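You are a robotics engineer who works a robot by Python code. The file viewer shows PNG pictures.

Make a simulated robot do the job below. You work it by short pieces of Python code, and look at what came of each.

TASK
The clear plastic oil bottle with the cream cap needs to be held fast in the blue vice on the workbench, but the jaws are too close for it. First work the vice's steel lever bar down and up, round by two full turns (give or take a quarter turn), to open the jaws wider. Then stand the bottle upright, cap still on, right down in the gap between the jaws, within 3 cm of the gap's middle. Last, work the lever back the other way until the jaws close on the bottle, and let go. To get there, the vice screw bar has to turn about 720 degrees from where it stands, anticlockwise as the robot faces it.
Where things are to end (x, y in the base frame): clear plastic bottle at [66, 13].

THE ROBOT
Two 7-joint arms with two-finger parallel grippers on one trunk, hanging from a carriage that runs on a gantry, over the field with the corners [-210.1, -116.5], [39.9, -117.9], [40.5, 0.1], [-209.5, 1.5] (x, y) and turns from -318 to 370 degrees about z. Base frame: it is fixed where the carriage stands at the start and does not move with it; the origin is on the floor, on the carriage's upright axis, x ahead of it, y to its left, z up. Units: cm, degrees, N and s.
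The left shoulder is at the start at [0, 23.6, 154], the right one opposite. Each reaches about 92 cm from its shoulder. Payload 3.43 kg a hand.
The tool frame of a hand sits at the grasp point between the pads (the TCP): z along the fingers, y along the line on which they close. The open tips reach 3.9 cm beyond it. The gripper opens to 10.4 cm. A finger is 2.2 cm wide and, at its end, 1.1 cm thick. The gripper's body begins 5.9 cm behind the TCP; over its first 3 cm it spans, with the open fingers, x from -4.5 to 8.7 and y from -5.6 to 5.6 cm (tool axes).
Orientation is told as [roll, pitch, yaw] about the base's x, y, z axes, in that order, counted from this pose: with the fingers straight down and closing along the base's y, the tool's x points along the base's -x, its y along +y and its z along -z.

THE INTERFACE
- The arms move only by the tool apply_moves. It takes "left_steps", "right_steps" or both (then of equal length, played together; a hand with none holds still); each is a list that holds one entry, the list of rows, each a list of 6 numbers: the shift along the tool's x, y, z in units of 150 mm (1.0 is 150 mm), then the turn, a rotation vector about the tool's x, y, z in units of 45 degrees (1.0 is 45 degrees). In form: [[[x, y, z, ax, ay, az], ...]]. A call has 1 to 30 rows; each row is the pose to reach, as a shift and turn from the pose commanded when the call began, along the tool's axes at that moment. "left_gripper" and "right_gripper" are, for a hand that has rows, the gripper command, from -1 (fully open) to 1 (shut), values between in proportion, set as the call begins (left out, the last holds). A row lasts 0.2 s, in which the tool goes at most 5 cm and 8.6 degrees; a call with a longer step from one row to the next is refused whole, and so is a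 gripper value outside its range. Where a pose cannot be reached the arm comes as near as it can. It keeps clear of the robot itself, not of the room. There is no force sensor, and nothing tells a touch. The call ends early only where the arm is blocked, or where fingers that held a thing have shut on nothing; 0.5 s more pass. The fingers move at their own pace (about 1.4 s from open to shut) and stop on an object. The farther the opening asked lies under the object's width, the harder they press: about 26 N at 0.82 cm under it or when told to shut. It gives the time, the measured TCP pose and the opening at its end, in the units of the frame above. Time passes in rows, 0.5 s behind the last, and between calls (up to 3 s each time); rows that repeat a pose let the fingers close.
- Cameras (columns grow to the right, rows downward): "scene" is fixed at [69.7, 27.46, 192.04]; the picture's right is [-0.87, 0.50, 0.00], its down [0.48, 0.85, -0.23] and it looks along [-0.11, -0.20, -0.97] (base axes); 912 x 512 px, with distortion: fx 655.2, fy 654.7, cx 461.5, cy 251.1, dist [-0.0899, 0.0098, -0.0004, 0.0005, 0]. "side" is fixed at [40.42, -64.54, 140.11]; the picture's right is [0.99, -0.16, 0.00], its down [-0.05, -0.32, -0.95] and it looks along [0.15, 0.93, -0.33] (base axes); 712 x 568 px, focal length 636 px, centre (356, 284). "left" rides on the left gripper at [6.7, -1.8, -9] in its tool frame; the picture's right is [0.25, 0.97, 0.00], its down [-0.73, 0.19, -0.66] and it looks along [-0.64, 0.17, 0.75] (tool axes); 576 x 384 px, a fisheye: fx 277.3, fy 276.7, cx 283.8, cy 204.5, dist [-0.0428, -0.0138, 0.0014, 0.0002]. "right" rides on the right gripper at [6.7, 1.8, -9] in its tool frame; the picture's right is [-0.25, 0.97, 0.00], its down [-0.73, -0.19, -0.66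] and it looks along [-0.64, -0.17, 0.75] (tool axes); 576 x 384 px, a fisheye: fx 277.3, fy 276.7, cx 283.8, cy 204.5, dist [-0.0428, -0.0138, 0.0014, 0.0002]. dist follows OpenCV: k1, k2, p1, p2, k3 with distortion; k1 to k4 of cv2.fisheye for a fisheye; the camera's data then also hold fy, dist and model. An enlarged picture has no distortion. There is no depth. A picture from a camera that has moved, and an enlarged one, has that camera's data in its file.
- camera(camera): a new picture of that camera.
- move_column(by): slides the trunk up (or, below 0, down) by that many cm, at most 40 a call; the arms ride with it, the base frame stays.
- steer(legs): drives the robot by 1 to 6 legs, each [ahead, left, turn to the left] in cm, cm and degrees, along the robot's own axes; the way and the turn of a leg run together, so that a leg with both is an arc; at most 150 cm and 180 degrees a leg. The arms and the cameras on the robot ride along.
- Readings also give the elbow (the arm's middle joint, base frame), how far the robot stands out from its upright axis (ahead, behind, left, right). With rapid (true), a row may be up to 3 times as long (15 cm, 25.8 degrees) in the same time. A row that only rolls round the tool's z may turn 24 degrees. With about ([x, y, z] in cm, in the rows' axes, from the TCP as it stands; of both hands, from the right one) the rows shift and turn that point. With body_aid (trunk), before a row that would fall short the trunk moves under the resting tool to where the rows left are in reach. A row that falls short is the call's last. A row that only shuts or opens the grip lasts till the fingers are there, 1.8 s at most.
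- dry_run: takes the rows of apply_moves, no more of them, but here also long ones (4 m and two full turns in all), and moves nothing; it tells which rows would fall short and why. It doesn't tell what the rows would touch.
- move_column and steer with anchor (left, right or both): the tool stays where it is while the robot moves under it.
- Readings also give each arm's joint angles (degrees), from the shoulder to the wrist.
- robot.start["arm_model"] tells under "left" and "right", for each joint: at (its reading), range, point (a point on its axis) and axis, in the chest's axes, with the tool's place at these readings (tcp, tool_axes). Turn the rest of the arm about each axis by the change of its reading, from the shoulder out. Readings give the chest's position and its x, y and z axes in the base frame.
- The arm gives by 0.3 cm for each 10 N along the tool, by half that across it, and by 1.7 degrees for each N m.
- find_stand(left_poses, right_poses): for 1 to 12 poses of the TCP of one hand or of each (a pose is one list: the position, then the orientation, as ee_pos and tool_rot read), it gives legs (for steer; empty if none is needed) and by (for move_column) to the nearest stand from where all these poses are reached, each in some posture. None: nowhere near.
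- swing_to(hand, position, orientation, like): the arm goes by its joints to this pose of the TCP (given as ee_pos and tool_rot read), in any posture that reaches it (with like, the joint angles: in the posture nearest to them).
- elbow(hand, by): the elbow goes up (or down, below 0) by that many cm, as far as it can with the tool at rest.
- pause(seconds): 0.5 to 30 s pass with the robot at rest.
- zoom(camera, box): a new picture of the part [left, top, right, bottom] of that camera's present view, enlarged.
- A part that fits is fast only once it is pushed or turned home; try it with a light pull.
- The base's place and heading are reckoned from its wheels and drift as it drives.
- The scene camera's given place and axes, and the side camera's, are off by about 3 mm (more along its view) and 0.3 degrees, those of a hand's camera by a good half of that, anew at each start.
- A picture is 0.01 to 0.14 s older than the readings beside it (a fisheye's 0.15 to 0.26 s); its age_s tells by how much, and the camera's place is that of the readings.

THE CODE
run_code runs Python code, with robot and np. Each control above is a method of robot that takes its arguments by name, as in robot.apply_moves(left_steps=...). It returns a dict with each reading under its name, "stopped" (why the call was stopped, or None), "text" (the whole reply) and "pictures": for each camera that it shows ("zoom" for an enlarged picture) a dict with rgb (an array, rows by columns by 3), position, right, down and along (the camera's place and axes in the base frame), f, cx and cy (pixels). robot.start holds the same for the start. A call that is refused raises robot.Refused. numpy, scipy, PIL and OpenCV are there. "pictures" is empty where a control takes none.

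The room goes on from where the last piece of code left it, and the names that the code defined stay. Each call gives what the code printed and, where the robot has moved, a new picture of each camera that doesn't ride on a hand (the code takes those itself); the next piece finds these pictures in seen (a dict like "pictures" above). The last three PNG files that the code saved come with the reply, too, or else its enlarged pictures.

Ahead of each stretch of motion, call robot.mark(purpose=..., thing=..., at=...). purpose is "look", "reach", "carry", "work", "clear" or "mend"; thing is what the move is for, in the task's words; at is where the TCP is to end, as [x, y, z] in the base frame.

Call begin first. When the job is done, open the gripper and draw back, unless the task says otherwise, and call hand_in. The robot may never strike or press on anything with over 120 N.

Request:
begin()

```text
The code runs in /workdir/runs/start0.
time: 0.0
left_ee_pos: [51.01, 32.08, 116.22]
left_tool_rot: [0.0, 0.0, 0.0]
left_finger_gap: 10.4
left_joint angles: [9.3, 13.8, 17.7, 81.3, 119.6, 148.3, 110.3]
left_elbow: [15.52, 26.05, 126.73]
right_ee_pos: [52.41, -8.47, 120.61]
right_tool_rot: [0.0, 0.0, 0.0]
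right_finger_gap: 10.42
right_joint angles: [-16.1, 31.9, -3.6, 89.5, 107.0, 162.6, 123.2]
right_elbow: [18.59, -18.28, 128.23]
trunk travel left (down, up): [-55.3, 8.7]
robot x, y, heading: [-0.19, -0.55, -0.0]
stands out: [58.7, 9.4, 38.6, 32.4]
chest position: [0.06, -0.09, 153.98]
chest axes: [[1.0, 0.0, 0.0], [0.0, 1.0, 0.0], [0.0, 0.0, 1.0]]
at 0 s; pictures: scene, side
```

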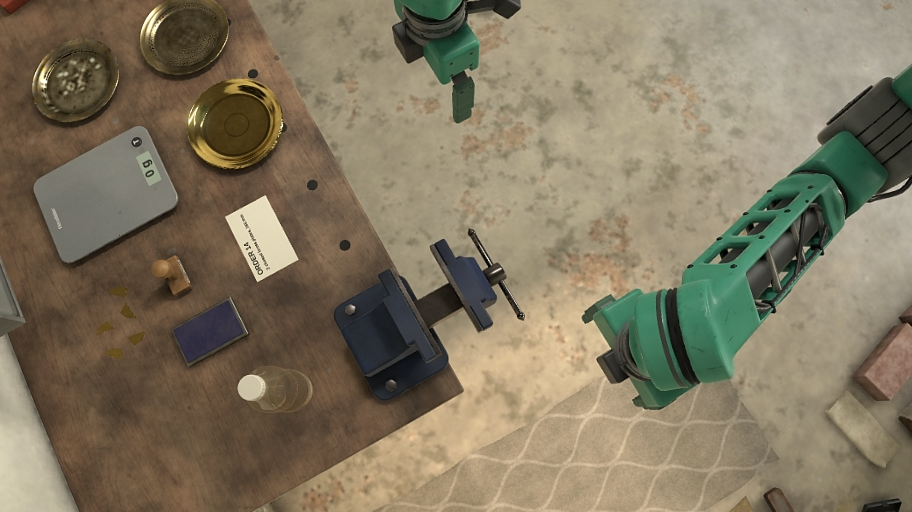

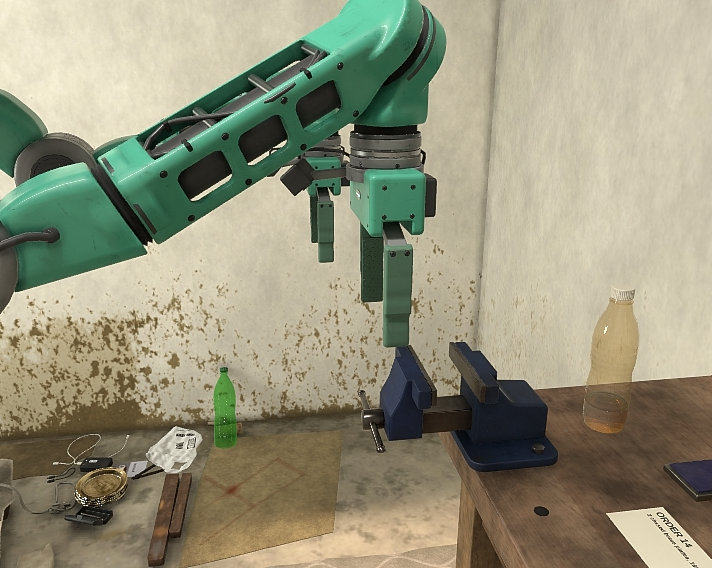

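```python
import numpy as np, cv2
from PIL import Image
print(robot.start.keys())
for k,v in robot.start.items():
    if k not in('pictures','text'): print(k,v)
for c,p in robot.start['pictures'].items():
    print(c,{k:v for k,v in p.items() if k!='rgb'})
z1=robot.zoom(camera='scene',box=[320,210,550,410])['pictures']['zoom']
z2=robot.zoom(camera='side',box=[340,320,570,490])['pictures']['zoom']
z3=robot.zoom(camera='side',box=[540,275,690,445])['pictures']['zoom']
for i,z in enumerate([z1,z2,z3]):
    print({k:v for k,v in z.items() if k!='rgb'}, z['rgb'].shape)
    Image.fromarray(z['rgb']).save(f'z{i}.png')
```

```text
dict_keys(['stopped', 'text', 'time', 'left_ee_pos', 'left_tool_rot', 'left_finger_gap', 'left_joint angles', 'left_elbow', 'right_ee_pos', 'right_tool_rot', 'right_finger_gap', 'right_joint angles', 'right_elbow', 'trunk travel left (down, up)', 'robot x, y, heading', 'stands out', 'chest position', 'chest axes', 'pictures', 'arm_model'])
stopped None
time 0.0
left_ee_pos [51.01, 32.08, 116.22]
left_tool_rot [0.0, 0.0, 0.0]
left_finger_gap 10.4
left_joint angles [9.3, 13.8, 17.7, 81.3, 119.6, 148.3, 110.3]
left_elbow [15.52, 26.05, 126.73]
right_ee_pos [52.41, -8.47, 120.61]
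right_tool_rot [0.0, 0.0, 0.0]
right_finger_gap 10.42
right_joint angles [-16.1, 31.9, -3.6, 89.5, 107.0, 162.6, 123.2]
right_elbow [18.59, -18.28, 128.23]
trunk travel left (down, up) [-55.3, 8.7]
robot x, y, heading [-0.19, -0.55, -0.0]
stands out [58.7, 9.4, 38.6, 32.4]
chest position [0.06, -0.09, 153.98]
chest axes [[1.0, 0.0, 0.0], [0.0, 1.0, 0.0], [0.0, 0.0, 1.0]]
arm_model {'left': {'at': [9.34, 13.79, 17.69, 81.33, 119.6, 148.29, 110.26], 'range': [[-107.0, 107.0], [-66.0, 124.0], [-26.0, 95.0], [2.0, 147.0], [-164.0, 164.0], [-164.0, 164.0], [-172.0, 172.0]], 'point': [[0.0, 23.59, 10.28], [0.0, 23.59, 0.0], [3.8, 24.22, -15.7], [15.29, 26.11, -27.53], [27.69, 28.15, -26.32], [50.98, 31.98, -16.39], [50.98, 31.98, -23.39]], 'axis': [[0.0, 0.0, 1.0], [0.1623, -0.9867, 0.0], [0.1623, -0.9867, 0.0], [0.1623, -0.9867, 0.0], [-0.9096, -0.1496, -0.3876], [-0.8124, 0.2998, 0.5002], [0.0001, 0.0001, 1.0]], 'slides': [False, False, False, False, False, False, False], 'tcp': [50.98, 31.98, -37.84], 'tool_axes': [[-1.0, -0.0001, 0.0001], [-0.0001, 1.0, -0.0001], [-0.0001, -0.0001, -1.0]]}, 'right': {'at': [-16.13, 31.86, -3.58, 89.46, 107.04, 162.58, 123.17], 'range': [[-107.0, 107.0], [-66.0, 124.0], [-26.0, 95.0], [2.0, 147.0], [-164.0, 164.0], [-164.0, 164.0], [-172.0, 172.0]], 'point': [[0.0, -23.59, 10.28], [0.0, -23.59, 0.0], [8.2, -21.22, -13.73], [18.73, -18.17, -26.19], [30.66, -14.73, -23.9], [52.43, -8.43, -11.98], [52.43, -8.43, -18.98]], 'axis': [[0.0, 0.0, -1.0], [0.2777, -0.9607, 0.0], [0.2777, -0.9607, 0.0], [0.2777, -0.9607, 0.0], [0.8502, 0.2458, 0.4655], [0.725, 0.4738, -0.4999], [0.0002, 0.0002, -1.0]], 'slides': [False, False, False, False, False, False, False], 'tcp': [52.44, -8.43, -33.43], 'tool_axes': [[-1.0, 0.0001, -0.0002], [0.0001, 1.0, 0.0002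], [0.0002, 0.0002, -1.0]]}}
scene {'position': array([ 69.7 ,  27.46, 192.04]), 'right': array([-0.8683,  0.4961,  0.    ]), 'down': array([ 0.4833,  0.8458, -0.2259]), 'along': array([-0.1121, -0.1962, -0.9741]), 'f': 655.2, 'cx': 461.5, 'cy': 251.1, 'fy': 654.7, 'dist': array([-0.0899,  0.0098, -0.0004,  0.0005,  0.    ]), 'model': 'radial', 'age_s': 0.1}
right {'position': array([ 45.71,  -6.77, 129.59]), 'right': array([2.541e-01, 9.672e-01, 6.000e-04]), 'down': array([ 0.7295, -0.1921,  0.6564]), 'along': array([ 0.635 , -0.1664, -0.7544]), 'f': 277.3, 'cx': 283.8, 'cy': 204.5, 'fy': 276.7, 'dist': array([-0.0428, -0.0138,  0.0014,  0.0002]), 'model': 'fisheye', 'age_s': 0.186}
left {'position': array([ 44.24,  30.34, 125.05]), 'right': array([-2.529e-01,  9.675e-01, -7.000e-04]), 'down': array([0.7294, 0.1911, 0.6569]), 'along': array([ 0.6357,  0.1656, -0.754 ]), 'f': 277.3, 'cx': 283.8, 'cy': 204.5, 'fy': 276.7, 'dist': array([-0.0428, -0.0138,  0.0014,  0.0002]), 'model': 'fisheye', 'age_s': 0.18}
side {'position': array([ 40.42, -64.54, 140.11]), 'right': array([ 0.987 , -0.1607,  0.    ]), 'down': array([-0.0525, -0.3225, -0.9451]), 'along': array([ 0.1519,  0.9328, -0.3268]), 'f': 636.4, 'cx': 356.0, 'cy': 284.0, 'age_s': 0.108}
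{'position': array([ 69.7 ,  27.46, 192.04]), 'right': array([-0.8683,  0.4961,  0.    ]), 'down': array([ 0.4833,  0.8458, -0.2259]), 'along': array([-0.1121, -0.1962, -0.9741]), 'f': 1666.6, 'cx': 524.5, 'cy': 105.1, 'age_s': 0.1} (514, 912, 3)
{'position': array([ 40.42, -64.54, 140.11]), 'right': array([ 0.987 , -0.1607,  0.    ]), 'down': array([-0.0525, -0.3225, -0.9451]), 'along': array([ 0.1519,  0.9328, -0.3268]), 'f': 1970.0, 'cx': 49.5, 'cy': -90.6, 'age_s': 0.108} (568, 712, 3)
{'position': array([ 40.42, -64.54, 140.11]), 'right': array([ 0.987 , -0.1607,  0.    ]), 'down': array([-0.0525, -0.3225, -0.9451]), 'along': array([ 0.1519,  0.9328, -0.3268]), 'f': 2126.3, 'cx': -477.5, 'cy': 30.1, 'age_s': 0.108} (568, 712, 3)
at 0 s; pictures: z0.png, z1.png, z2.png
```

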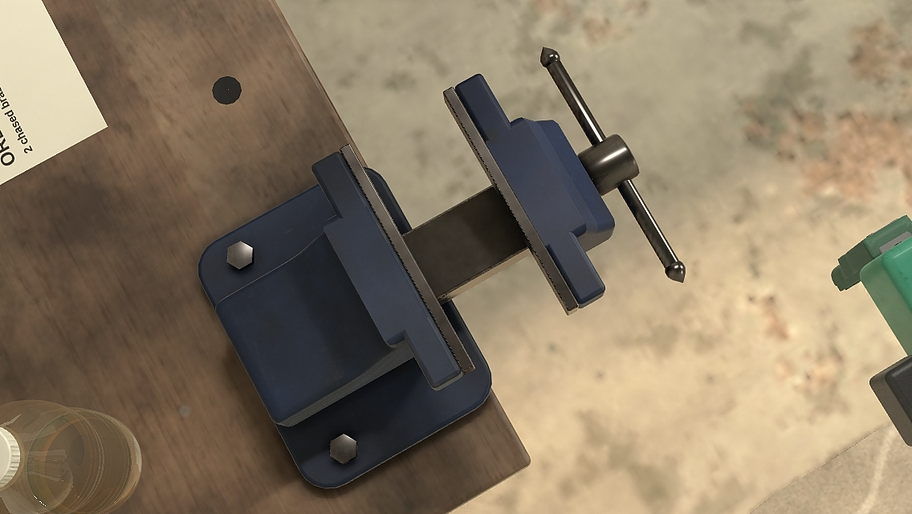

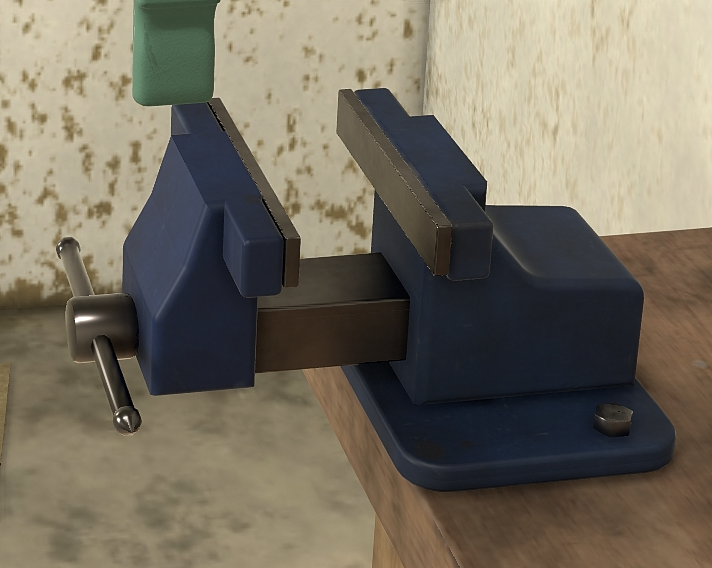

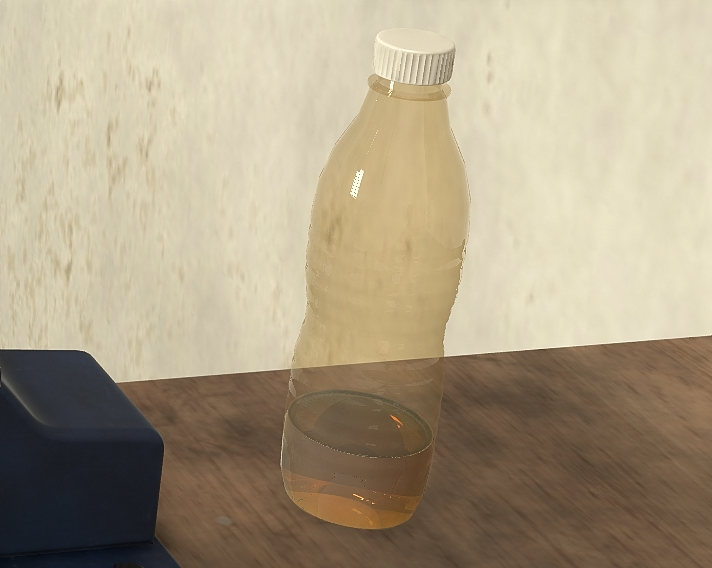

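```python
def ray(p,uv):
    u,v=uv
    fx=p['f']; fy=p.get('fy',fx)
    K=np.array([[fx,0,p['cx']],[0,fy,p['cy']],[0,0,1]])
    pt=np.array([[[u,v]]],float)
    if p.get('model')=='fisheye':
        x,y=cv2.fisheye.undistortPoints(pt,K,np.array(p['dist']))[0,0]
    elif p.get('model')=='radial':
        x,y=cv2.undistortPoints(pt,K,np.array(p['dist']))[0,0]
    else:
        x,y=(u-p['cx'])/fx,(v-p['cy'])/fy
    d=x*np.array(p['right'])+y*np.array(p['down'])+np.array(p['along'])
    return np.array(p['position'],float),d/np.linalg.norm(d)
def tri(*obs):
    A=np.zeros((3,3));b=np.zeros(3);rs=[]
    for p,uv in obs:
        o,d=ray(p,uv);M=np.eye(3)-np.outer(d,d);A+=M;b+=M@o;rs.append((o,M))
    X=np.linalg.solve(A,b)
    return X.round(2),[round(float(np.linalg.norm(M@(X-o))),2) for o,M in rs]
def proj(p,X):
    X=np.atleast_2d(X)-p['position']
    c=np.stack([X@p['right'],X@p['down'],X@p['along']],1)
    fx=p['f']; fy=p.get('fy',fx)
    K=np.array([[fx,0,p['cx']],[0,fy,p['cy']],[0,0,1]])
    if p.get('model')=='fisheye':
        return cv2.fisheye.projectPoints(c[None].astype(float),np.zeros(3),np.zeros(3),K,np.array(p['dist']))[0].reshape(-1,2)
    d=np.array(p['dist']) if p.get('model')=='radial' else np.zeros(5)
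    return cv2.projectPoints(c.astype(float),np.zeros(3),np.zeros(3),K,d)[0].reshape(-1,2)
def onplane(p,uv,ax,val):
    o,d=ray(p,uv); return (o+d*(val-o[ax])/d[ax]).round(2)
print('near ball',tri((z1,(549,58)),(z2,(127,419))))
print('far ball',tri((z1,(676,270)),(z2,(67,249))))
print('moving jaw near top inner',tri((z1,(444,92)),(z2,(299,238))))
print('moving jaw far top inner',tri((z1,(568,313)),(z2,(220,98))))
print('fixed jaw near top inner',tri((z1,(349,145)),(z2,(438,227))))
print('fixed jaw far top inner',tri((z1,(473,369)),(z2,(339,90))))
sc=robot.start['pictures']['scene']; sd=robot.start['pictures']['side']
print('cap top',tri((sc,(250,387)),(z3,(415,40))))
print('bolt near',tri((z1,(239,254)),(z2,(614,412))))
for c in ['left','right']:
    Image.fromarray(robot.start['pictures'][c]['rgb']).resize((1152,768),Image.LANCZOS).save(c+'.png')
z4=robot.zoom(camera='scene',box=[215,350,335,430])['pictures']['zoom']
Image.fromarray(z4['rgb']).save('z4.png')
```

```text
near ball (array([55.31,  5.61, 92.53]), [0.15, 0.15])
far ball (array([55.28, 20.74, 92.4 ]), [0.1, 0.1])
moving jaw near top inner (array([ 62.6 ,   6.08, 100.24]), [0.12, 0.12])
moving jaw far top inner (array([ 62.76,  20.37, 100.19]), [0.12, 0.12])
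fixed jaw near top inner (array([ 68.71,   6.12, 100.22]), [0.15, 0.15])
fixed jaw far top inner (array([ 68.78,  20.44, 100.15]), [0.13, 0.13])
cap top (array([ 91.46,  13.1 , 110.36]), [0.15, 0.15])
bolt near (array([77.75,  6.42, 90.  ]), [0.15, 0.15])
at 0 s; pictures: left.png, right.png, z4.png
```

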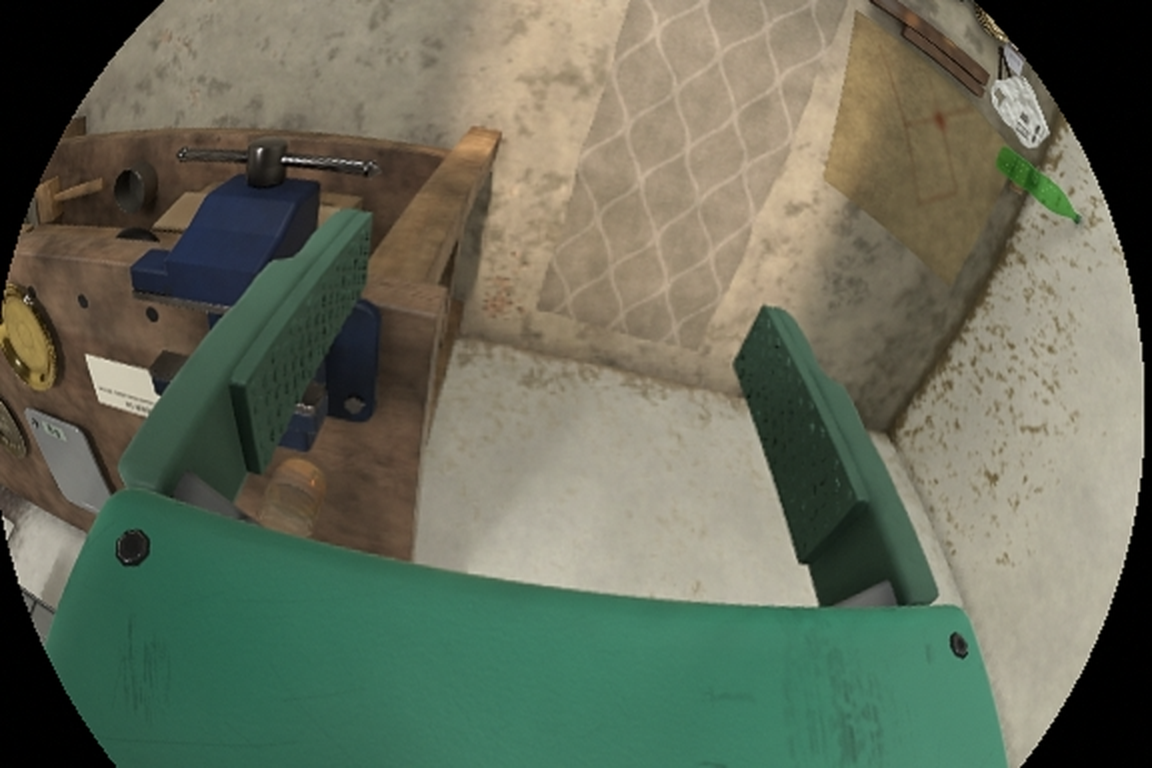

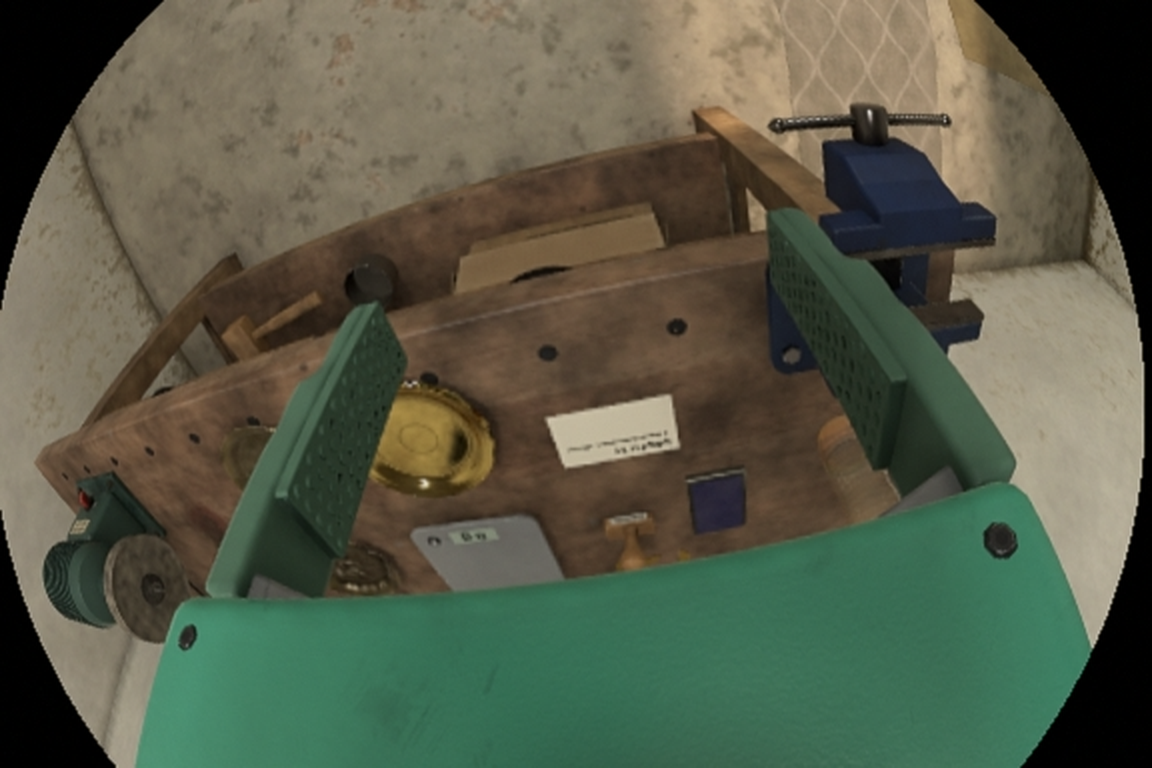

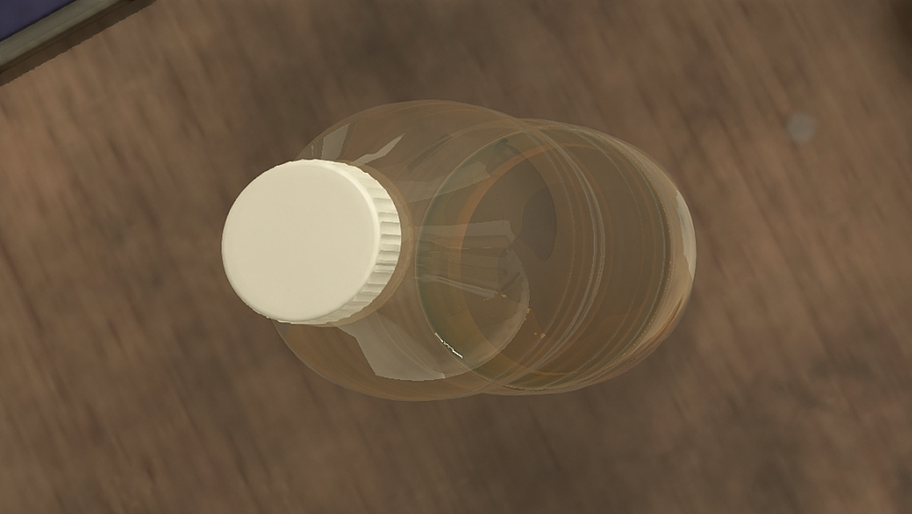

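```python
za=robot.zoom(camera='scene',box=[445,220,545,328])['pictures']['zoom']
zb=robot.zoom(camera='side',box=[345,378,445,460])['pictures']['zoom']
zc=robot.zoom(camera='right',box=[370,35,510,130])['pictures']['zoom']
for n,z in zip('abc',[za,zb,zc]):
    print({k:v for k,v in z.items() if k!='rgb'}, z['rgb'].shape)
    Image.fromarray(z['rgb']).save(f'z{n}.png')
```

```text
{'position': array([ 69.7 ,  27.46, 192.04]), 'right': array([-0.8683,  0.4961,  0.    ]), 'down': array([ 0.4833,  0.8458, -0.2259]), 'along': array([-0.1121, -0.1962, -0.9741]), 'f': 3107.3, 'cx': 296.6, 'cy': 147.5, 'age_s': 0.1} (514, 912, 3)
{'position': array([ 40.42, -64.54, 140.11]), 'right': array([ 0.987 , -0.1607,  0.    ]), 'down': array([-0.0525, -0.3225, -0.9451]), 'along': array([ 0.1519,  0.9328, -0.3268]), 'f': 4408.2, 'cx': 85.9, 'cy': -651.1, 'age_s': 0.108} (568, 712, 3)
{'position': array([ 45.71,  -6.77, 129.59]), 'right': array([2.541e-01, 9.672e-01, 6.000e-04]), 'down': array([ 0.7295, -0.1921,  0.6564]), 'along': array([ 0.635 , -0.1664, -0.7544]), 'f': 472.6, 'cx': -157.2, 'cy': 631.2, 'age_s': 0.186} (576, 576, 3)
at 0 s; pictures: za.png, zb.png, zc.png
```

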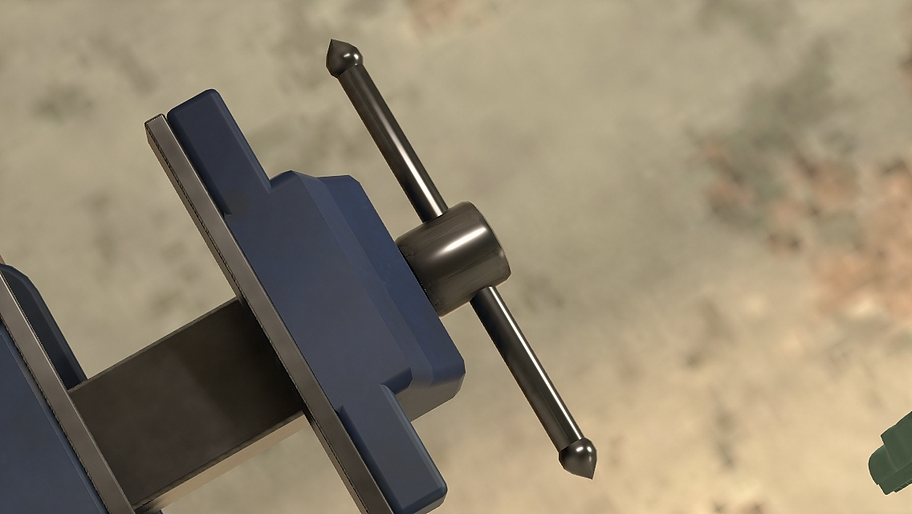

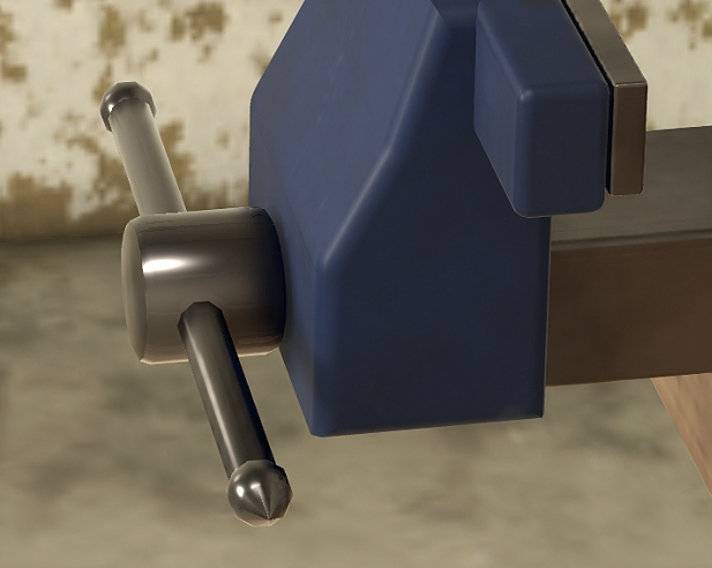

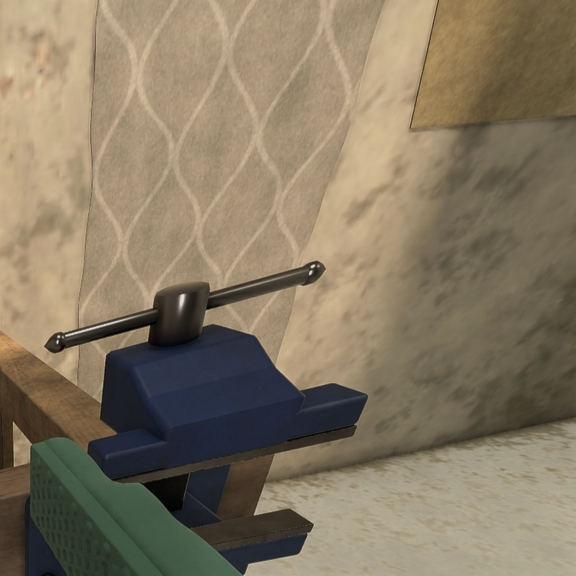

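```python
lp=robot.start['pictures']['left']
print('near tip',tri((za,(332,39)),(zb,(269,517)),(zc,(44,347))))
print('far tip',tri((za,(593,479)),(zc,(327,271))))
print('near ball',tri((za,(343,58)),(zb,(260,493))), tri((za,(343,58)),(zb,(260,493)),(zc,(56,342)),(lp,(186/2,156/2))))
print('far ball',tri((za,(578,457)),(zb,(128,108))), tri((za,(578,457)),(zb,(128,108)),(zc,(314,272)),(lp,(370/2,168/2))))
for nm,uv in [('hub end a',(470,200)),('hub end b',(513,275)),('hub root a',(396,240)),('hub root b',(440,317)),('bar edge a',(385,150)),('bar edge b',(407,138))]:
    print(nm,onplane(za,uv,2,92.47))
print('jaw body near bottom front',onplane(zb,(317,435),0,56.8), onplane(zb,(322,262),0,56.8))
print('body corner',tri((za,(355,178)),(zb,(322,262))))
# slide
for z in (93.5,94,94.5):
    print(z,'slide near edge scene',onplane(za,(150,342),2,z),'far',onplane(za,(220,460),2,z),'side near',onplane(z2,(330,304),2,z),'side far',onplane(z2,(335,255),2,z))
# table
print('table hole',tri((z1,(227,90)),(sd,(541,511))))
print('paper corner',tri((z1,(107,126)),(sd,(606,513))))
print('cap',tri((z4,(300,241)),(z3,(415,40))))
for nm,uv in [('capL',(374,55)),('capR',(456,60)),('shL',(309,220)),('shR',(470,230)),('waistL',(304,310)),('waistR',(447,325)),('lowL',(281,460)),('lowR',(433,470)),('bottom',(350,500))]:
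    print(nm,onplane(z3,uv,1,13.1))
```

```text
near tip (array([55.37,  4.83, 92.53]), [0.04, 0.19, 0.16])
far tip (array([55.55, 21.61, 92.99]), [0.08, 0.08])
near ball (array([55.28,  5.56, 92.49]), [0.12, 0.12]) (array([55.41,  5.63, 92.53]), [0.09, 0.24, 0.03, 0.23])
far ball (array([55.35, 20.78, 92.39]), [0.09, 0.09]) (array([55.43, 20.77, 92.66]), [0.05, 0.28, 0.25, 0.13])
hub end a [54.18 11.76 92.47]
hub end b [54.23 14.61 92.47]
hub root a [56.96 11.71 92.47]
hub root b [57.   14.62 92.47]
bar edge a [55.76  8.92 92.47]
bar edge b [54.93  8.93 92.47]
jaw body near bottom front [56.8   8.03 92.04] [56.8   7.89 95.96]
body corner (array([57.3 ,  9.7 , 94.84]), [0.09, 0.09])
93.5 slide near edge scene [65.62 10.84 93.5 ] far [65.54 15.26 93.5 ] side near [65.88 11.8  93.5 ] side far [67.46 16.16 93.5 ]
94 slide near edge scene [65.64 10.93 94.  ] far [65.56 15.33 94.  ] side near [65.61 10.98 94.  ] side far [67.17 15.3  94.  ]
94.5 slide near edge scene [65.66 11.01 94.5 ] far [65.58 15.39 94.5 ] side near [65.33 10.16 94.5 ] side far [66.88 14.43 94.5 ]
table hole (array([73.68, -3.83, 87.81]), [0.16, 0.16])
paper corner (array([81.42, -5.5 , 87.84]), [0.18, 0.18])
cap (array([ 91.51,  13.16, 110.34]), [0.16, 0.16])
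capL [ 89.49  13.1  109.77]
capR [ 93.33  13.1  109.33]
shL [ 87.52  13.1  102.31]
shR [ 95.25  13.1  101.27]
waistL [87.84 13.1  97.97]
waistR [94.86 13.1  96.66]
lowL [87.69 13.1  90.49]
lowR [95.31 13.1  89.24]
bottom [91.38 13.1  88.06]
at 0 s; pictures: none, as the robot has not moved
```

```python
from scipy.spatial.transform import Rotation as Rot, Slerp
from scipy.optimize import least_squares
AM=robot.start['arm_model']
R0=np.diag([-1.,1,-1])
def rpy2R(r): return Rot.from_euler('xyz',r,degrees=True).as_matrix()@R0
def R2rpy(R): return Rot.from_matrix(R@R0.T).as_euler('xyz',degrees=True)
def fk(h,q):
    m=AM[h];R=np.eye(3);t=np.zeros(3);pts=[]
    for i in range(7):
        a=np.array(m['axis'][i]);a=a/np.linalg.norm(a);p=np.array(m['point'][i])
        pts.append(R@p+t)
        Ri=Rot.from_rotvec(a*np.radians(q[i]-m['at'][i])).as_matrix()
        t=R@(p-Ri@p)+t;R=R@Ri
    return R@np.array(m['tcp'])+t,R@np.array(m['tool_axes']).T,np.array(pts)
def ik(h,P,R,chest,hd,q0):
    Rc=Rot.from_euler('z',hd,degrees=True).as_matrix()
    Pl=Rc.T@(np.array(P)-chest);Rl=Rc.T@R
    lo,hi=np.array(AM[h]['range']).T
    def f(q):
        p,r,_=fk(h,q)
        return np.r_[p-Pl,30*Rot.from_matrix(r@Rl.T).as_rotvec(),0.002*(q-q0)]
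    s=least_squares(f,np.clip(q0,lo+1e-3,hi-1e-3),bounds=(lo,hi))
    return s.x,np.linalg.norm(s.fun[:6]),(Rc@fk(h,s.x)[2].T).T+chest
def toolR(yaw,down,camup):
    y,d=np.radians([yaw,down])
    z=np.array([np.cos(y)*np.cos(d),np.sin(y)*np.cos(d),-np.sin(d)])
    up=np.array([np.cos(y)*np.sin(d),np.sin(y)*np.sin(d),np.cos(d)])
    x=up if camup else -up
    return np.stack([x,np.cross(z,x),z],1)
def track(h,P0,Ra,P1,Rb,chest,hd,q,n=12):
    sl=Slerp([0,1],Rot.from_matrix([Ra,Rb]));e=0
    for s in np.linspace(0,1,n+1)[1:]:
        q,er,pts=ik(h,np.array(P0)*(1-s)+np.array(P1)*s,sl(s).as_matrix(),chest,hd,q);e=max(e,er)
    return q,e,er,pts
np.set_printoptions(suppress=True,precision=2,linewidth=160)
for bx,dz in [(12,-20),(15,-15),(18,-18),(15,-25)]:
    ch=np.array([bx,-0.1,154+dz]);print('stand',bx,dz)
    off=np.array([bx,0,dz])
    q,e,er,pts=track('right',np.array(robot.start['right_ee_pos'])+off,R0,[52.9,19,95],toolR(0,0,False),ch,0,np.array(AM['right']['at']))
    print(' R',q.round(0),round(e,2),pts[3])
    for a in (270,360,450):
        P=[52.4,13.2-6*np.cos(np.radians(a)),92.5+6*np.sin(np.radians(a))]
        q,er,pts=ik('right',P,toolR(0,0,False),ch,0,q);print('   ',a,q.round(0),round(er,2))
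    for yaw,dn,cu in [(-25,22,True),(-25,35,False),(-40,20,True)]:
        q,e,er,pts=track('left',np.array(robot.start['left_ee_pos'])+off,R0,[90.5,13.6,101],toolR(yaw,dn,cu),ch,0,np.array(AM['left']['at']))
        print(' L',yaw,dn,cu,q.round(0),round(e,2),round(er,2),pts[3],pts[5])
        q,er,pts=ik('left',[64.5,13.6,107],toolR(yaw,dn,cu),ch,0,q);print('    place',q.round(0),round(er,2),pts[3],pts[5])
```

```text
stand 12 -20
 R [-38.  -0. -13. 113. 164.  26. 172.] 23.08 [ 11.91 -23.76 101.24]
    270 [-34.  -6. -13. 110. 164.  20. 172.] 23.11
    360 [-29. -13. -13. 122. 164.  23. 172.] 19.75
    450 [-34.  -7. -13. 123. 164.  27. 172.] 20.63
 L -25 22 True [ 24.  67. -13.  32. 164. 164. 172.] 48.58 48.58 [ 39.7   35.6  121.37] [ 73.87  50.54 114.88]
    place [ 29.  89. -26.   3. 164. 164. 172.] 43.53 [ 40.12  39.26 129.44] [ 68.61  55.24 110.33]
 L -25 35 False [ -9.  46. -13.  69. 164.  60. 154.] 7.57 7.57 [ 35.46  19.94 111.41] [ 72.63  14.3  115.75]
    place [ -8.   7. -13. 132. 164.  90. 140.] 2.69 [ 16.19  22.94 101.51] [ 48.43  18.65 120.86]
 L -40 20 True [ 21.  68. -13.  31. 164. 164. 172.] 42.23 42.23 [ 40.35  34.39 121.72] [ 75.18  47.78 115.4 ]
    place [ 25.  85. -26.  10. 164. 164. 172.] 36.83 [ 40.95  36.99 127.7 ] [ 71.66  51.32 110.86]
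stand 15 -15
 R [-39.  -3. -13. 111. 164.  23. 172.] 24.83 [ 13.55 -24.87 106.29]
    270 [-35.  -8. -13. 107. 164.  17. 172.] 25.07
    360 [-30. -16. -13. 119. 164.  19. 172.] 21.7
    450 [-35. -11. -13. 121. 164.  24. 172.] 22.39
 L -25 22 True [ 25.  61. -13.  36. 164. 164. 172.] 47.89 47.89 [ 41.    35.54 123.12] [ 74.58  51.1  115.21]
    place [107. -66. -26. 147. 164. 164. 150.] 30.86 [ 24.08  -6.21 129.24] [ 15.68  21.23 104.56]
 L -25 35 False [ -9.  39. -13.  72. 164.  56. 157.] 7.77 7.77 [ 35.51  20.1  113.67] [ 72.8   13.93 115.57]
    place [-10.  -2. -13. 134. 164.  80. 145.] 3.72 [ 14.1   23.66 106.25] [ 48.33  17.53 121.18]
 L -40 20 True [ 22.  62. -13.  35. 164. 164. 172.] 41.54 41.54 [ 41.81  34.36 123.62] [ 76.14  48.27 115.87]
    place [ 34.  23. -26. 101. 164. 164. 172.] 35.71 [ 22.6   28.59 107.76] [ 54.03  49.64 109.07]
stand 18 -18
 R [-77.  18. -13. 111.  67. 127. 172.] 25.37 [ 20.32 -13.95 104.8 ]
    270 [-87.  13. -13.  94.  25. 164. 172.] 27.8
    360 [-88.   6. -13. 106.  22. 164. 172.] 25.01
    450 [-86.  16. -13. 100.  21. 164. 172.] 23.21
 L -25 22 True [ 25.  63. -13.  34. 164. 164. 172.] 46.49 46.49 [ 44.44  35.78 121.05] [ 78.    51.38 113.12]
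    place [107. -66. -26. 147. 164. 164. 150.] 28.69 [ 27.08  -6.21 126.24] [ 18.68  21.23 101.56]
 L -25 35 False [ -9.  35. -13.  84. 164.  65. 151.] 6.83 6.83 [ 36.42  20.63 109.06] [ 73.21  14.9  115.86]
    place [-10.  -5. -13. 141. 164.  85. 143.] 2.86 [ 15.39  23.93 103.34] [ 48.47  18.36 120.87]
 L -40 20 True [ 22.  64. -13.  33. 164. 164. 172.] 39.93 39.93 [ 45.26  34.54 121.56] [ 79.59  48.45 113.8 ]
    place [107. -66. -26. 147. 164. 164. 147.] 29.55 [ 27.08  -6.21 126.24] [ 18.68  21.23 101.56]
stand 15 -25
 R [-68.  18. -13. 119.  87. 108. 172.] 21.98 [ 18.87 -14.33  97.84]
    270 [-35. -10. -13. 119. 164.  23. 172.] 22.79
    360 [-31. -17. -13. 130. 164.  26. 172.] 19.5
    450 [-35. -10. -13. 131. 164.  30. 172.] 20.68
 L -25 22 True [ 23.  72. -13.  27. 164. 164. 172.] 47.08 47.08 [ 43.63  35.9  119.02] [ 77.86  50.74 112.65]
    place [ 29.  92. -26.   2. 164. 164. 172.] 43.97 [ 43.36  39.29 126.51] [ 72.68  55.63 109.03]
 L -25 35 False [ -8.  43. -13.  82. 164.  73. 147.] 6.13 6.13 [ 37.2   20.54 105.09] [ 73.17  15.75 115.85]
    place [ -6.   7. -13. 140. 164.  98. 136.] 1.11 [19.05 23.08 96.49] [ 48.54  20.07 120.02]
 L -40 20 True [ 21.  73. -13.  27. 164. 164. 172.] 40.48 40.48 [ 44.24  34.61 119.27] [ 79.15  47.88 113.12]
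    place [ 25.  93. -26.   2. 164. 164. 172.] 37.35 [ 44.42  37.3  127.06] [ 75.07  51.68 110.13]
at 0 s; pictures: none, as the robot has not moved
```

```python
def rotm(a,t):
    K=np.array([[0,-a[2],a[1]],[a[2],0,-a[0]],[-a[1],a[0],0]]);return np.eye(3)+np.sin(t)*K+(1-np.cos(t))*K@K
MA={h:dict(ax=np.array([np.array(a)/np.linalg.norm(a) for a in AM[h]['axis']]),pt=np.array(AM[h]['point']),at=np.array(AM[h]['at']),tcp=np.array(AM[h]['tcp']),T=Rot.from_matrix(np.array(AM[h]['tool_axes']).T).as_matrix(),rg=np.array(AM[h]['range'])) for h in AM}
def fkj(h,q):
    m=MA[h];R=np.eye(3);t=np.zeros(3);pts=[];axs=[]
    for i in range(7):
        a=m['ax'][i];p=m['pt'][i];pts.append(R@p+t);axs.append(R@a)
        Ri=rotm(a,np.radians(q[i]-m['at'][i]));t=R@(p-Ri@p)+t;R=R@Ri
    P=R@m['tcp']+t;pts=np.array(pts);axs=np.array(axs)
    J=np.vstack([np.cross(axs,P-pts).T,30*axs.T])*np.pi/180
    return P,R@m['T'],pts,J
def ik(h,P,R,chest,hd,q0,it=40,lim=True):
    Rc=rotm([0,0,1],np.radians(hd));Pl=Rc.T@(np.array(P)-chest);Rl=Rc.T@R
    lo,hi=MA[h]['rg'].T;q=np.array(q0,float)
    for k in range(it):
        p,r,pts,J=fkj(h,q);e=np.r_[Pl-p,30*cv2.Rodrigues(Rl@r.T)[0].ravel()]
        if np.linalg.norm(e)<0.01:break
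        dq=J.T@np.linalg.solve(J@J.T+1e-4*np.eye(6),e)
        dq*=min(1,25/abs(dq).max());q=q+dq
        if lim:q=np.clip(q,lo,hi)
    return q,np.linalg.norm(e),(Rc@pts.T).T+chest
def sols(h,P,R,ch,hd):
    out=[]
    for s in ([120,100,60],[30,-90,0],[-60,60,0],[-120,-60,0]):
        q,e,pts=ik(h,P,R,ch,hd,np.r_[0,20,10,80,s],lim=False,it=60)
        q=(q+180)%360-180
        if e<0.1 and not any(np.sign(q[5])==np.sign(o[5]) for o in out):out.append(q.round(0))
    return sorted(out,key=lambda q:-q[5])
for bx,dz,hd in [(0,-15,0),(15,-20,0),(12,-20,25)]:
    ch=np.array([bx,-0.1,154+dz]);print('stand',bx,dz,hd)
    for h in ('left','right'):
        for dn in (0,20):
            print(' crank',h,dn,*sols(h,[52.9,13.2,92.5],toolR(0,dn,False),ch,hd))
    if bx==0: continue
    for h,yaws in (('left',(-50,-25,0,25)),('right',(10,35,60,85))):
        for yaw in yaws:
            print(' pick ',h,yaw,*sols(h,[91,13.2,101],toolR(yaw,25,False),ch,hd))
            print(' place',h,yaw,*sols(h,[65,13.2,107],toolR(yaw,25,False),ch,hd))
```

```text
stand 0 -15 0
 crank left 0 [-18.  -3. -15.  92.  43.  28. -55.] [ -18.   -2.  -16.   92. -123.  -28.  139.]
 crank left 20 [ -17.   -8.   -7.  101.  127.   27. -137.] [-17. -10.  -3.  99. -39. -27.  57.]
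 crank right 0 [-50.  28. -16.  56.  56.  62. -79.] [-50.  28. -14.  55. -91. -62. 134.]
 crank right 20 [ -48.   21.   -9.   71.   95.   56. -112.] [-48.  19.  -5.  69. -55. -56.  98.]
stand 15 -20 0
 crank left 0 [-32. -28. -15. 119.  58.  40. -75.] [ -32.  -28.  -16.  120. -101.  -40.  126.]
 crank left 20 [ -30.  -34.   -8.  128.  112.   39. -125.] [-30. -36.  -4. 126. -48. -39.  75.]
 crank right 0 [ -66.    5.  -11.   88.   64.   78. -103.] [-66.   3.  -7.  86. -71. -78. 121.]
 crank right 20 [ -64.    1.   -4.   97.   91.   79. -125.] [-64.  -2.   1.  93. -44. -79. 100.]
 pick  left -50 [   4.   50.   -7.   47. -138.   68.   88.] [  4.  48.  -4.  45.  79. -68. -55.]
 place left -50 [   7.   -6.    8.  116. -155.   91.  103.] [  7. -10.  15. 112.  78. -90. -24.]
 pick  left -25 [  -2.   34.   -4.   67. -158.   46.  131.] [ -2.  32.   1.  65.  46. -46. -25.]
 place left -25 [  -4.  -14.    5.  126. -175.   67.  139.] [ -4. -18.  13. 122.  41. -66.  -5.]
 pick  left 0 [ -10.   32.   -3.   70.  153.   41. -173.] [-10.  30.   1.  67.  -6. -41.  28.]
 place left 0 [ -19.  -14.    5.  127.  142.   65. -178.] [-19. -19.  13. 123.  -3. -65.  38.]
 pick  left 25 [ -18.   42.   -7.   58.  112.   59. -135.] [-18.  40.  -2.  56. -37. -59.  77.]
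 place left 25 [ -30.   -6.    6.  118.  104.   89. -158.] [-30. -10.  14. 113. -24. -88.  75.]
 pick  right 10 [ -31.   63.  -13.   31.  125.   30. -134.] [-31.  62. -11.  30. -40. -30.  61.]
 place right 10 [ -47.   10.    3.  103.  121.   73. -162.] [-47.   5.  12.  98. -19. -73.  59.]
 pick  right 35 [ -23.   59.  -12.   37. -158.   26.  141.] [-23.  57.  -8.  36.  36. -26. -25.]
 place right 35 [-37.   5.   4. 108. 161.  61. 166.] [-37.   0.  12. 104.  14. -60.  18.]
 pick  right 60
 place right 60 [ -26.    8.    4.  103. -164.   71.  125.] [-26.   4.  12.  99.  55. -70. -16.]
 pick  right 85
 place right 85 [ -20.   19.    4.   89. -151.   94.   93.] [-20.  15.  11.  85.  85. -94. -31.]
stand 12 -20 25
 crank left 0 [-40. -10. -15. 106.  56.  20. -66.] [ -40.   -8.  -19.  108. -114.  -20.  125.]
 crank left 20 [ -40.  -15.   -5.  112.  140.   31. -154.] [-40. -18.   1. 109. -24. -31.  42.]
 crank right 0 [ -50.   -3.  -10.   95.   62.   89. -108.] [-50.  -5.  -7.  94. -66. -89. 124.]
 crank right 20 [ -48.   -7.   -4.  104.   85.   89. -126.] [-48. -10.   2. 102. -42. -89. 107.]
 pick  left -50
 place left -50 [ -17.   18.    4.   90. -152.   87.  100.] [-17.  15.  11.  86.  79. -87. -30.]
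 pick  left -25
 place left -25 [ -25.    9.    4.  103. -170.   66.  135.] [-25.   5.  11.  99.  46. -65. -10.]
 pick  left 0
 place left 0 [-36.   7.   3. 105. 151.  61. 176.] [-36.   3.  12. 101.   4. -60.  28.]
 pick  left 25
 place left 25 [ -45.   14.    3.   97.  114.   77. -157.] [-45.  10.  11.  92. -23. -77.  67.]
 pick  right 10 [  -7.   36.   -5.   66.  135.   45. -155.] [ -7.  34.   0.  63. -21. -45.  48.]
 place right 10 [ -28.   -2.    5.  114.  116.   79. -162.] [-28.  -6.  13. 110. -20. -78.  63.]
 pick  right 35 [   1.   33.   -3.   68. -173.   41.  150.] [  1.  31.   1.  66.  28. -40.  -9.]
 place right 35 [-16.  -8.   5. 121. 156.  62. 170.] [-16. -12.  13. 116.  10. -62.  23.]
 pick  right 60 [   8.   44.   -5.   55. -142.   59.  101.] [  8.  42.  -2.  53.  70. -59. -47.]
 place right 60 [  -3.   -5.    6.  117. -167.   72.  128.] [ -3.  -9.  13. 113.  53. -71. -13.]
 pick  right 85
 place right 85 [   5.    5.    8.  103. -153.   97.   95.] [  5.   2.  14. 100.  85. -96. -27.]
at 0 s; pictures: none, as the robot has not moved
```

```python
def crankR(roll): return toolR(0,0,True)@rotm([0,0,1],np.radians(roll))
HUB=np.array([55.35,13.18,92.5]); RC=6.0
def circ(a,x): return np.array([x,HUB[1]-RC*np.cos(np.radians(a)),HUB[2]+RC*np.sin(np.radians(a))])
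for bx,dz in [(14,-18)]:
    ch=np.array([bx,-0.1,154+dz]);off=np.array([bx,0,dz])
    for roll in (-90,-60,-45,0,45,60,90):
        Rb=crankR(roll)
        q,e,er,pts=track('right',np.array(robot.start['right_ee_pos'])+off,R0,circ(90,52.9),Rb,ch,0,np.array(AM['right']['at']),20)
        ang=np.degrees(Rot.from_matrix(Rb@R0.T).magnitude())
        qs=[];es=0
        for a in range(90,451,20):
            q2,er2,_=ik('right',circ(a,52.2),Rb,ch,0,q if not qs else qs[-1]);qs.append(q2);es=max(es,er2)
        print(roll,'toolx',Rb[:,0],round(ang),q.round(0),round(e,2),round(er,2),'|',np.min(qs,0).round(0),np.max(qs,0).round(0),round(es,2))
    for yaw in (-30,-40):
        print('pick',*sols('left',[91,13.5,100.8],toolR(yaw,20,True),ch,0))
        print('pre',*sols('left',np.array([91,13.5,100.8])-11*toolR(yaw,20,True)[:,2],toolR(yaw,20,True),ch,0))
        print('lift',*sols('left',[80,13.5,116],toolR(yaw,20,True),ch,0))
        print('place',*sols('left',[65,13.5,107],toolR(yaw,20,True),ch,0))
print(robot.find_stand(left_poses=[[91,13.5,100.8,*R2rpy(toolR(-35,20,True))],[65,13.5,107,*R2rpy(toolR(-35,20,True))]],right_poses=[[*circ(a,52.5),*R2rpy(toolR(0,1,True))] for a in (0,90,180,270)])['text'])
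```

```text
-90 toolx [0. 1. 0.] 120 [-65.   7. -14.  93.  63.  79. 172.] 89.72 89.72 | [-69.  -1. -18.  66.  58.  73. -20.] [-62.  21. -12. 100.  72.  87. 172.] 89.96
-60 toolx [0.   0.87 0.5 ] 139 [-65.   7. -16.  97.  68.  76.  10.] 87.93 0.0 | [-69.   0. -22.  68.  58.  73.  10.] [-62.  23. -16. 102.  68.  82.  31.] 0.01
-45 toolx [0.   0.71 0.71] 149 [-65.   7. -16.  97.  68.  76.  25.] 84.23 0.0 | [-69.   1. -22.  68.  58.  73.  25.] [-62.  23. -16. 102.  68.  82.  46.] 0.01
0 toolx [0. 0. 1.] 180 [-65.  -6.  11.  83.  67.  76.  72.] 0.3 0.0 | [-69. -13.   0.  56.  57.  73.  71.] [-62.  12.  11.  87.  67.  82.  92.] 0.01
45 toolx [ 0.   -0.71  0.71] 149 [-65.   6. -13.  96.  68.  76. 115.] 0.0 0.0 | [-69.  -1. -20.  67.  58.  73. 115.] [-62.  22. -13. 101.  68.  82. 136.] 0.01
60 toolx [ 0.   -0.87  0.5 ] 139 [-65.   6. -15.  96.  68.  76. 130.] 0.0 0.0 | [-69.  -0. -21.  67.  58.  73. 130.] [-62.  22. -15. 102.  68.  82. 151.] 0.01
90 toolx [ 0. -1.  0.] 120 [-65.   7. -16.  97.  68.  76. 161.] 0.0 0.0 | [-69.  -4. -19.  65.  58.  73. 160.] [-62.  22.  -8.  98.  68.  82. 172.] 4.74
pick [   0.   37.   -4.   57. -137.   41.  -70.] [  0.  39.  -8.  59.  64. -42. 132.]
pre [   6.   15.    5.   83. -148.   57.  -64.] [  6.  18.   0.  86.  62. -57. 146.]
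lift [   0.   12.   15.   93. -165.   68.  -49.] [  0.  15.   9.  97.  52. -69. 169.]
place [   0.  -18.   12.  117. -158.   59.  -53.] [  0. -14.   6. 121.  53. -60. 159.]
pick [   3.   45.   -7.   49. -129.   52.  -88.] [  3.  40.   5.  41.  79. -52. 118.]
pre [  10.   23.    2.   76. -141.   69.  -81.] [ 10.  17.  17.  66.  77. -68. 135.]
lift [   3.   17.   13.   89. -156.   76.  -63.] [  3.   9.  29.  79.  67. -74. 158.]
place [   5.  -13.   10.  115. -150.   71.  -68.] [  5. -22.  26. 106.  70. -70. 149.]
legs: [[30.0, -0.17, 0.0], [0.0, 0.0, 15.0]]
by: -30.0
at 0 s; pictures: scene, side
```

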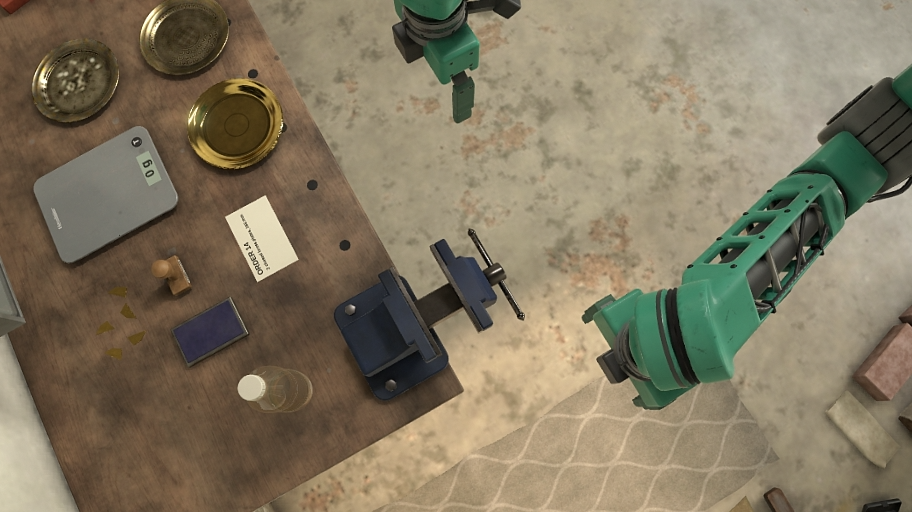

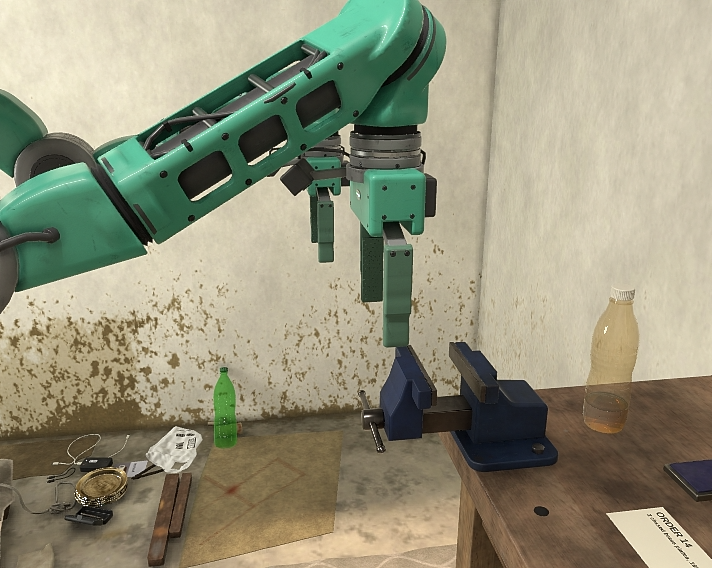

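```python
def rows_from(P0,Ra,poses):
    return [[float(v) for v in np.r_[Ra.T@(np.array(P)-P0)/15,np.degrees(Rot.from_matrix(Ra.T@R).as_rotvec())/45]] for P,R in poses]
for off in ([14,0,-18],[16,0,-20],[18,0,-22]):
    off=np.array(off,float);print('==',off)
    Rg=toolR(-35,20,True)
    print('L',robot.find_stand(left_poses=[[*(np.array(P)-off),*R2rpy(Rg)] for P in ([91,13.5,100.8],[91,13.5,110],[80,13.5,116],[65,13.5,107])])['text'].replace('\n',' '))
    print('R',robot.find_stand(right_poses=[[*(circ(a,52.5)-off),*R2rpy(crankR(60))] for a in (0,90,180,225,270)])['text'].replace('\n',' '))
off=np.array([16,0,-20.])
Pr=np.array(robot.start['right_ee_pos'])
print(robot.dry_run(right_steps=[rows_from(Pr,R0,[(circ(a,52.9)-off,crankR(60)) for a in range(90,451,30)])])['text'])
```

```text
== [ 14.   0. -18.]
L legs: [[6.86, -0.04, 0.0]] by: -10.0
R legs: [] by: -30.0
== [ 16.   0. -20.]
L legs: [[7.5, -0.04, 0.0]] by: 0.0
R legs: [] by: -30.0
== [ 18.   0. -22.]
L legs: [[6.86, -0.04, 0.0]] by: 0.0
R legs: [[0.0, 0.0, 15.0]] by: -10.0
every row is in reach
at 0 s; pictures: scene, side
```

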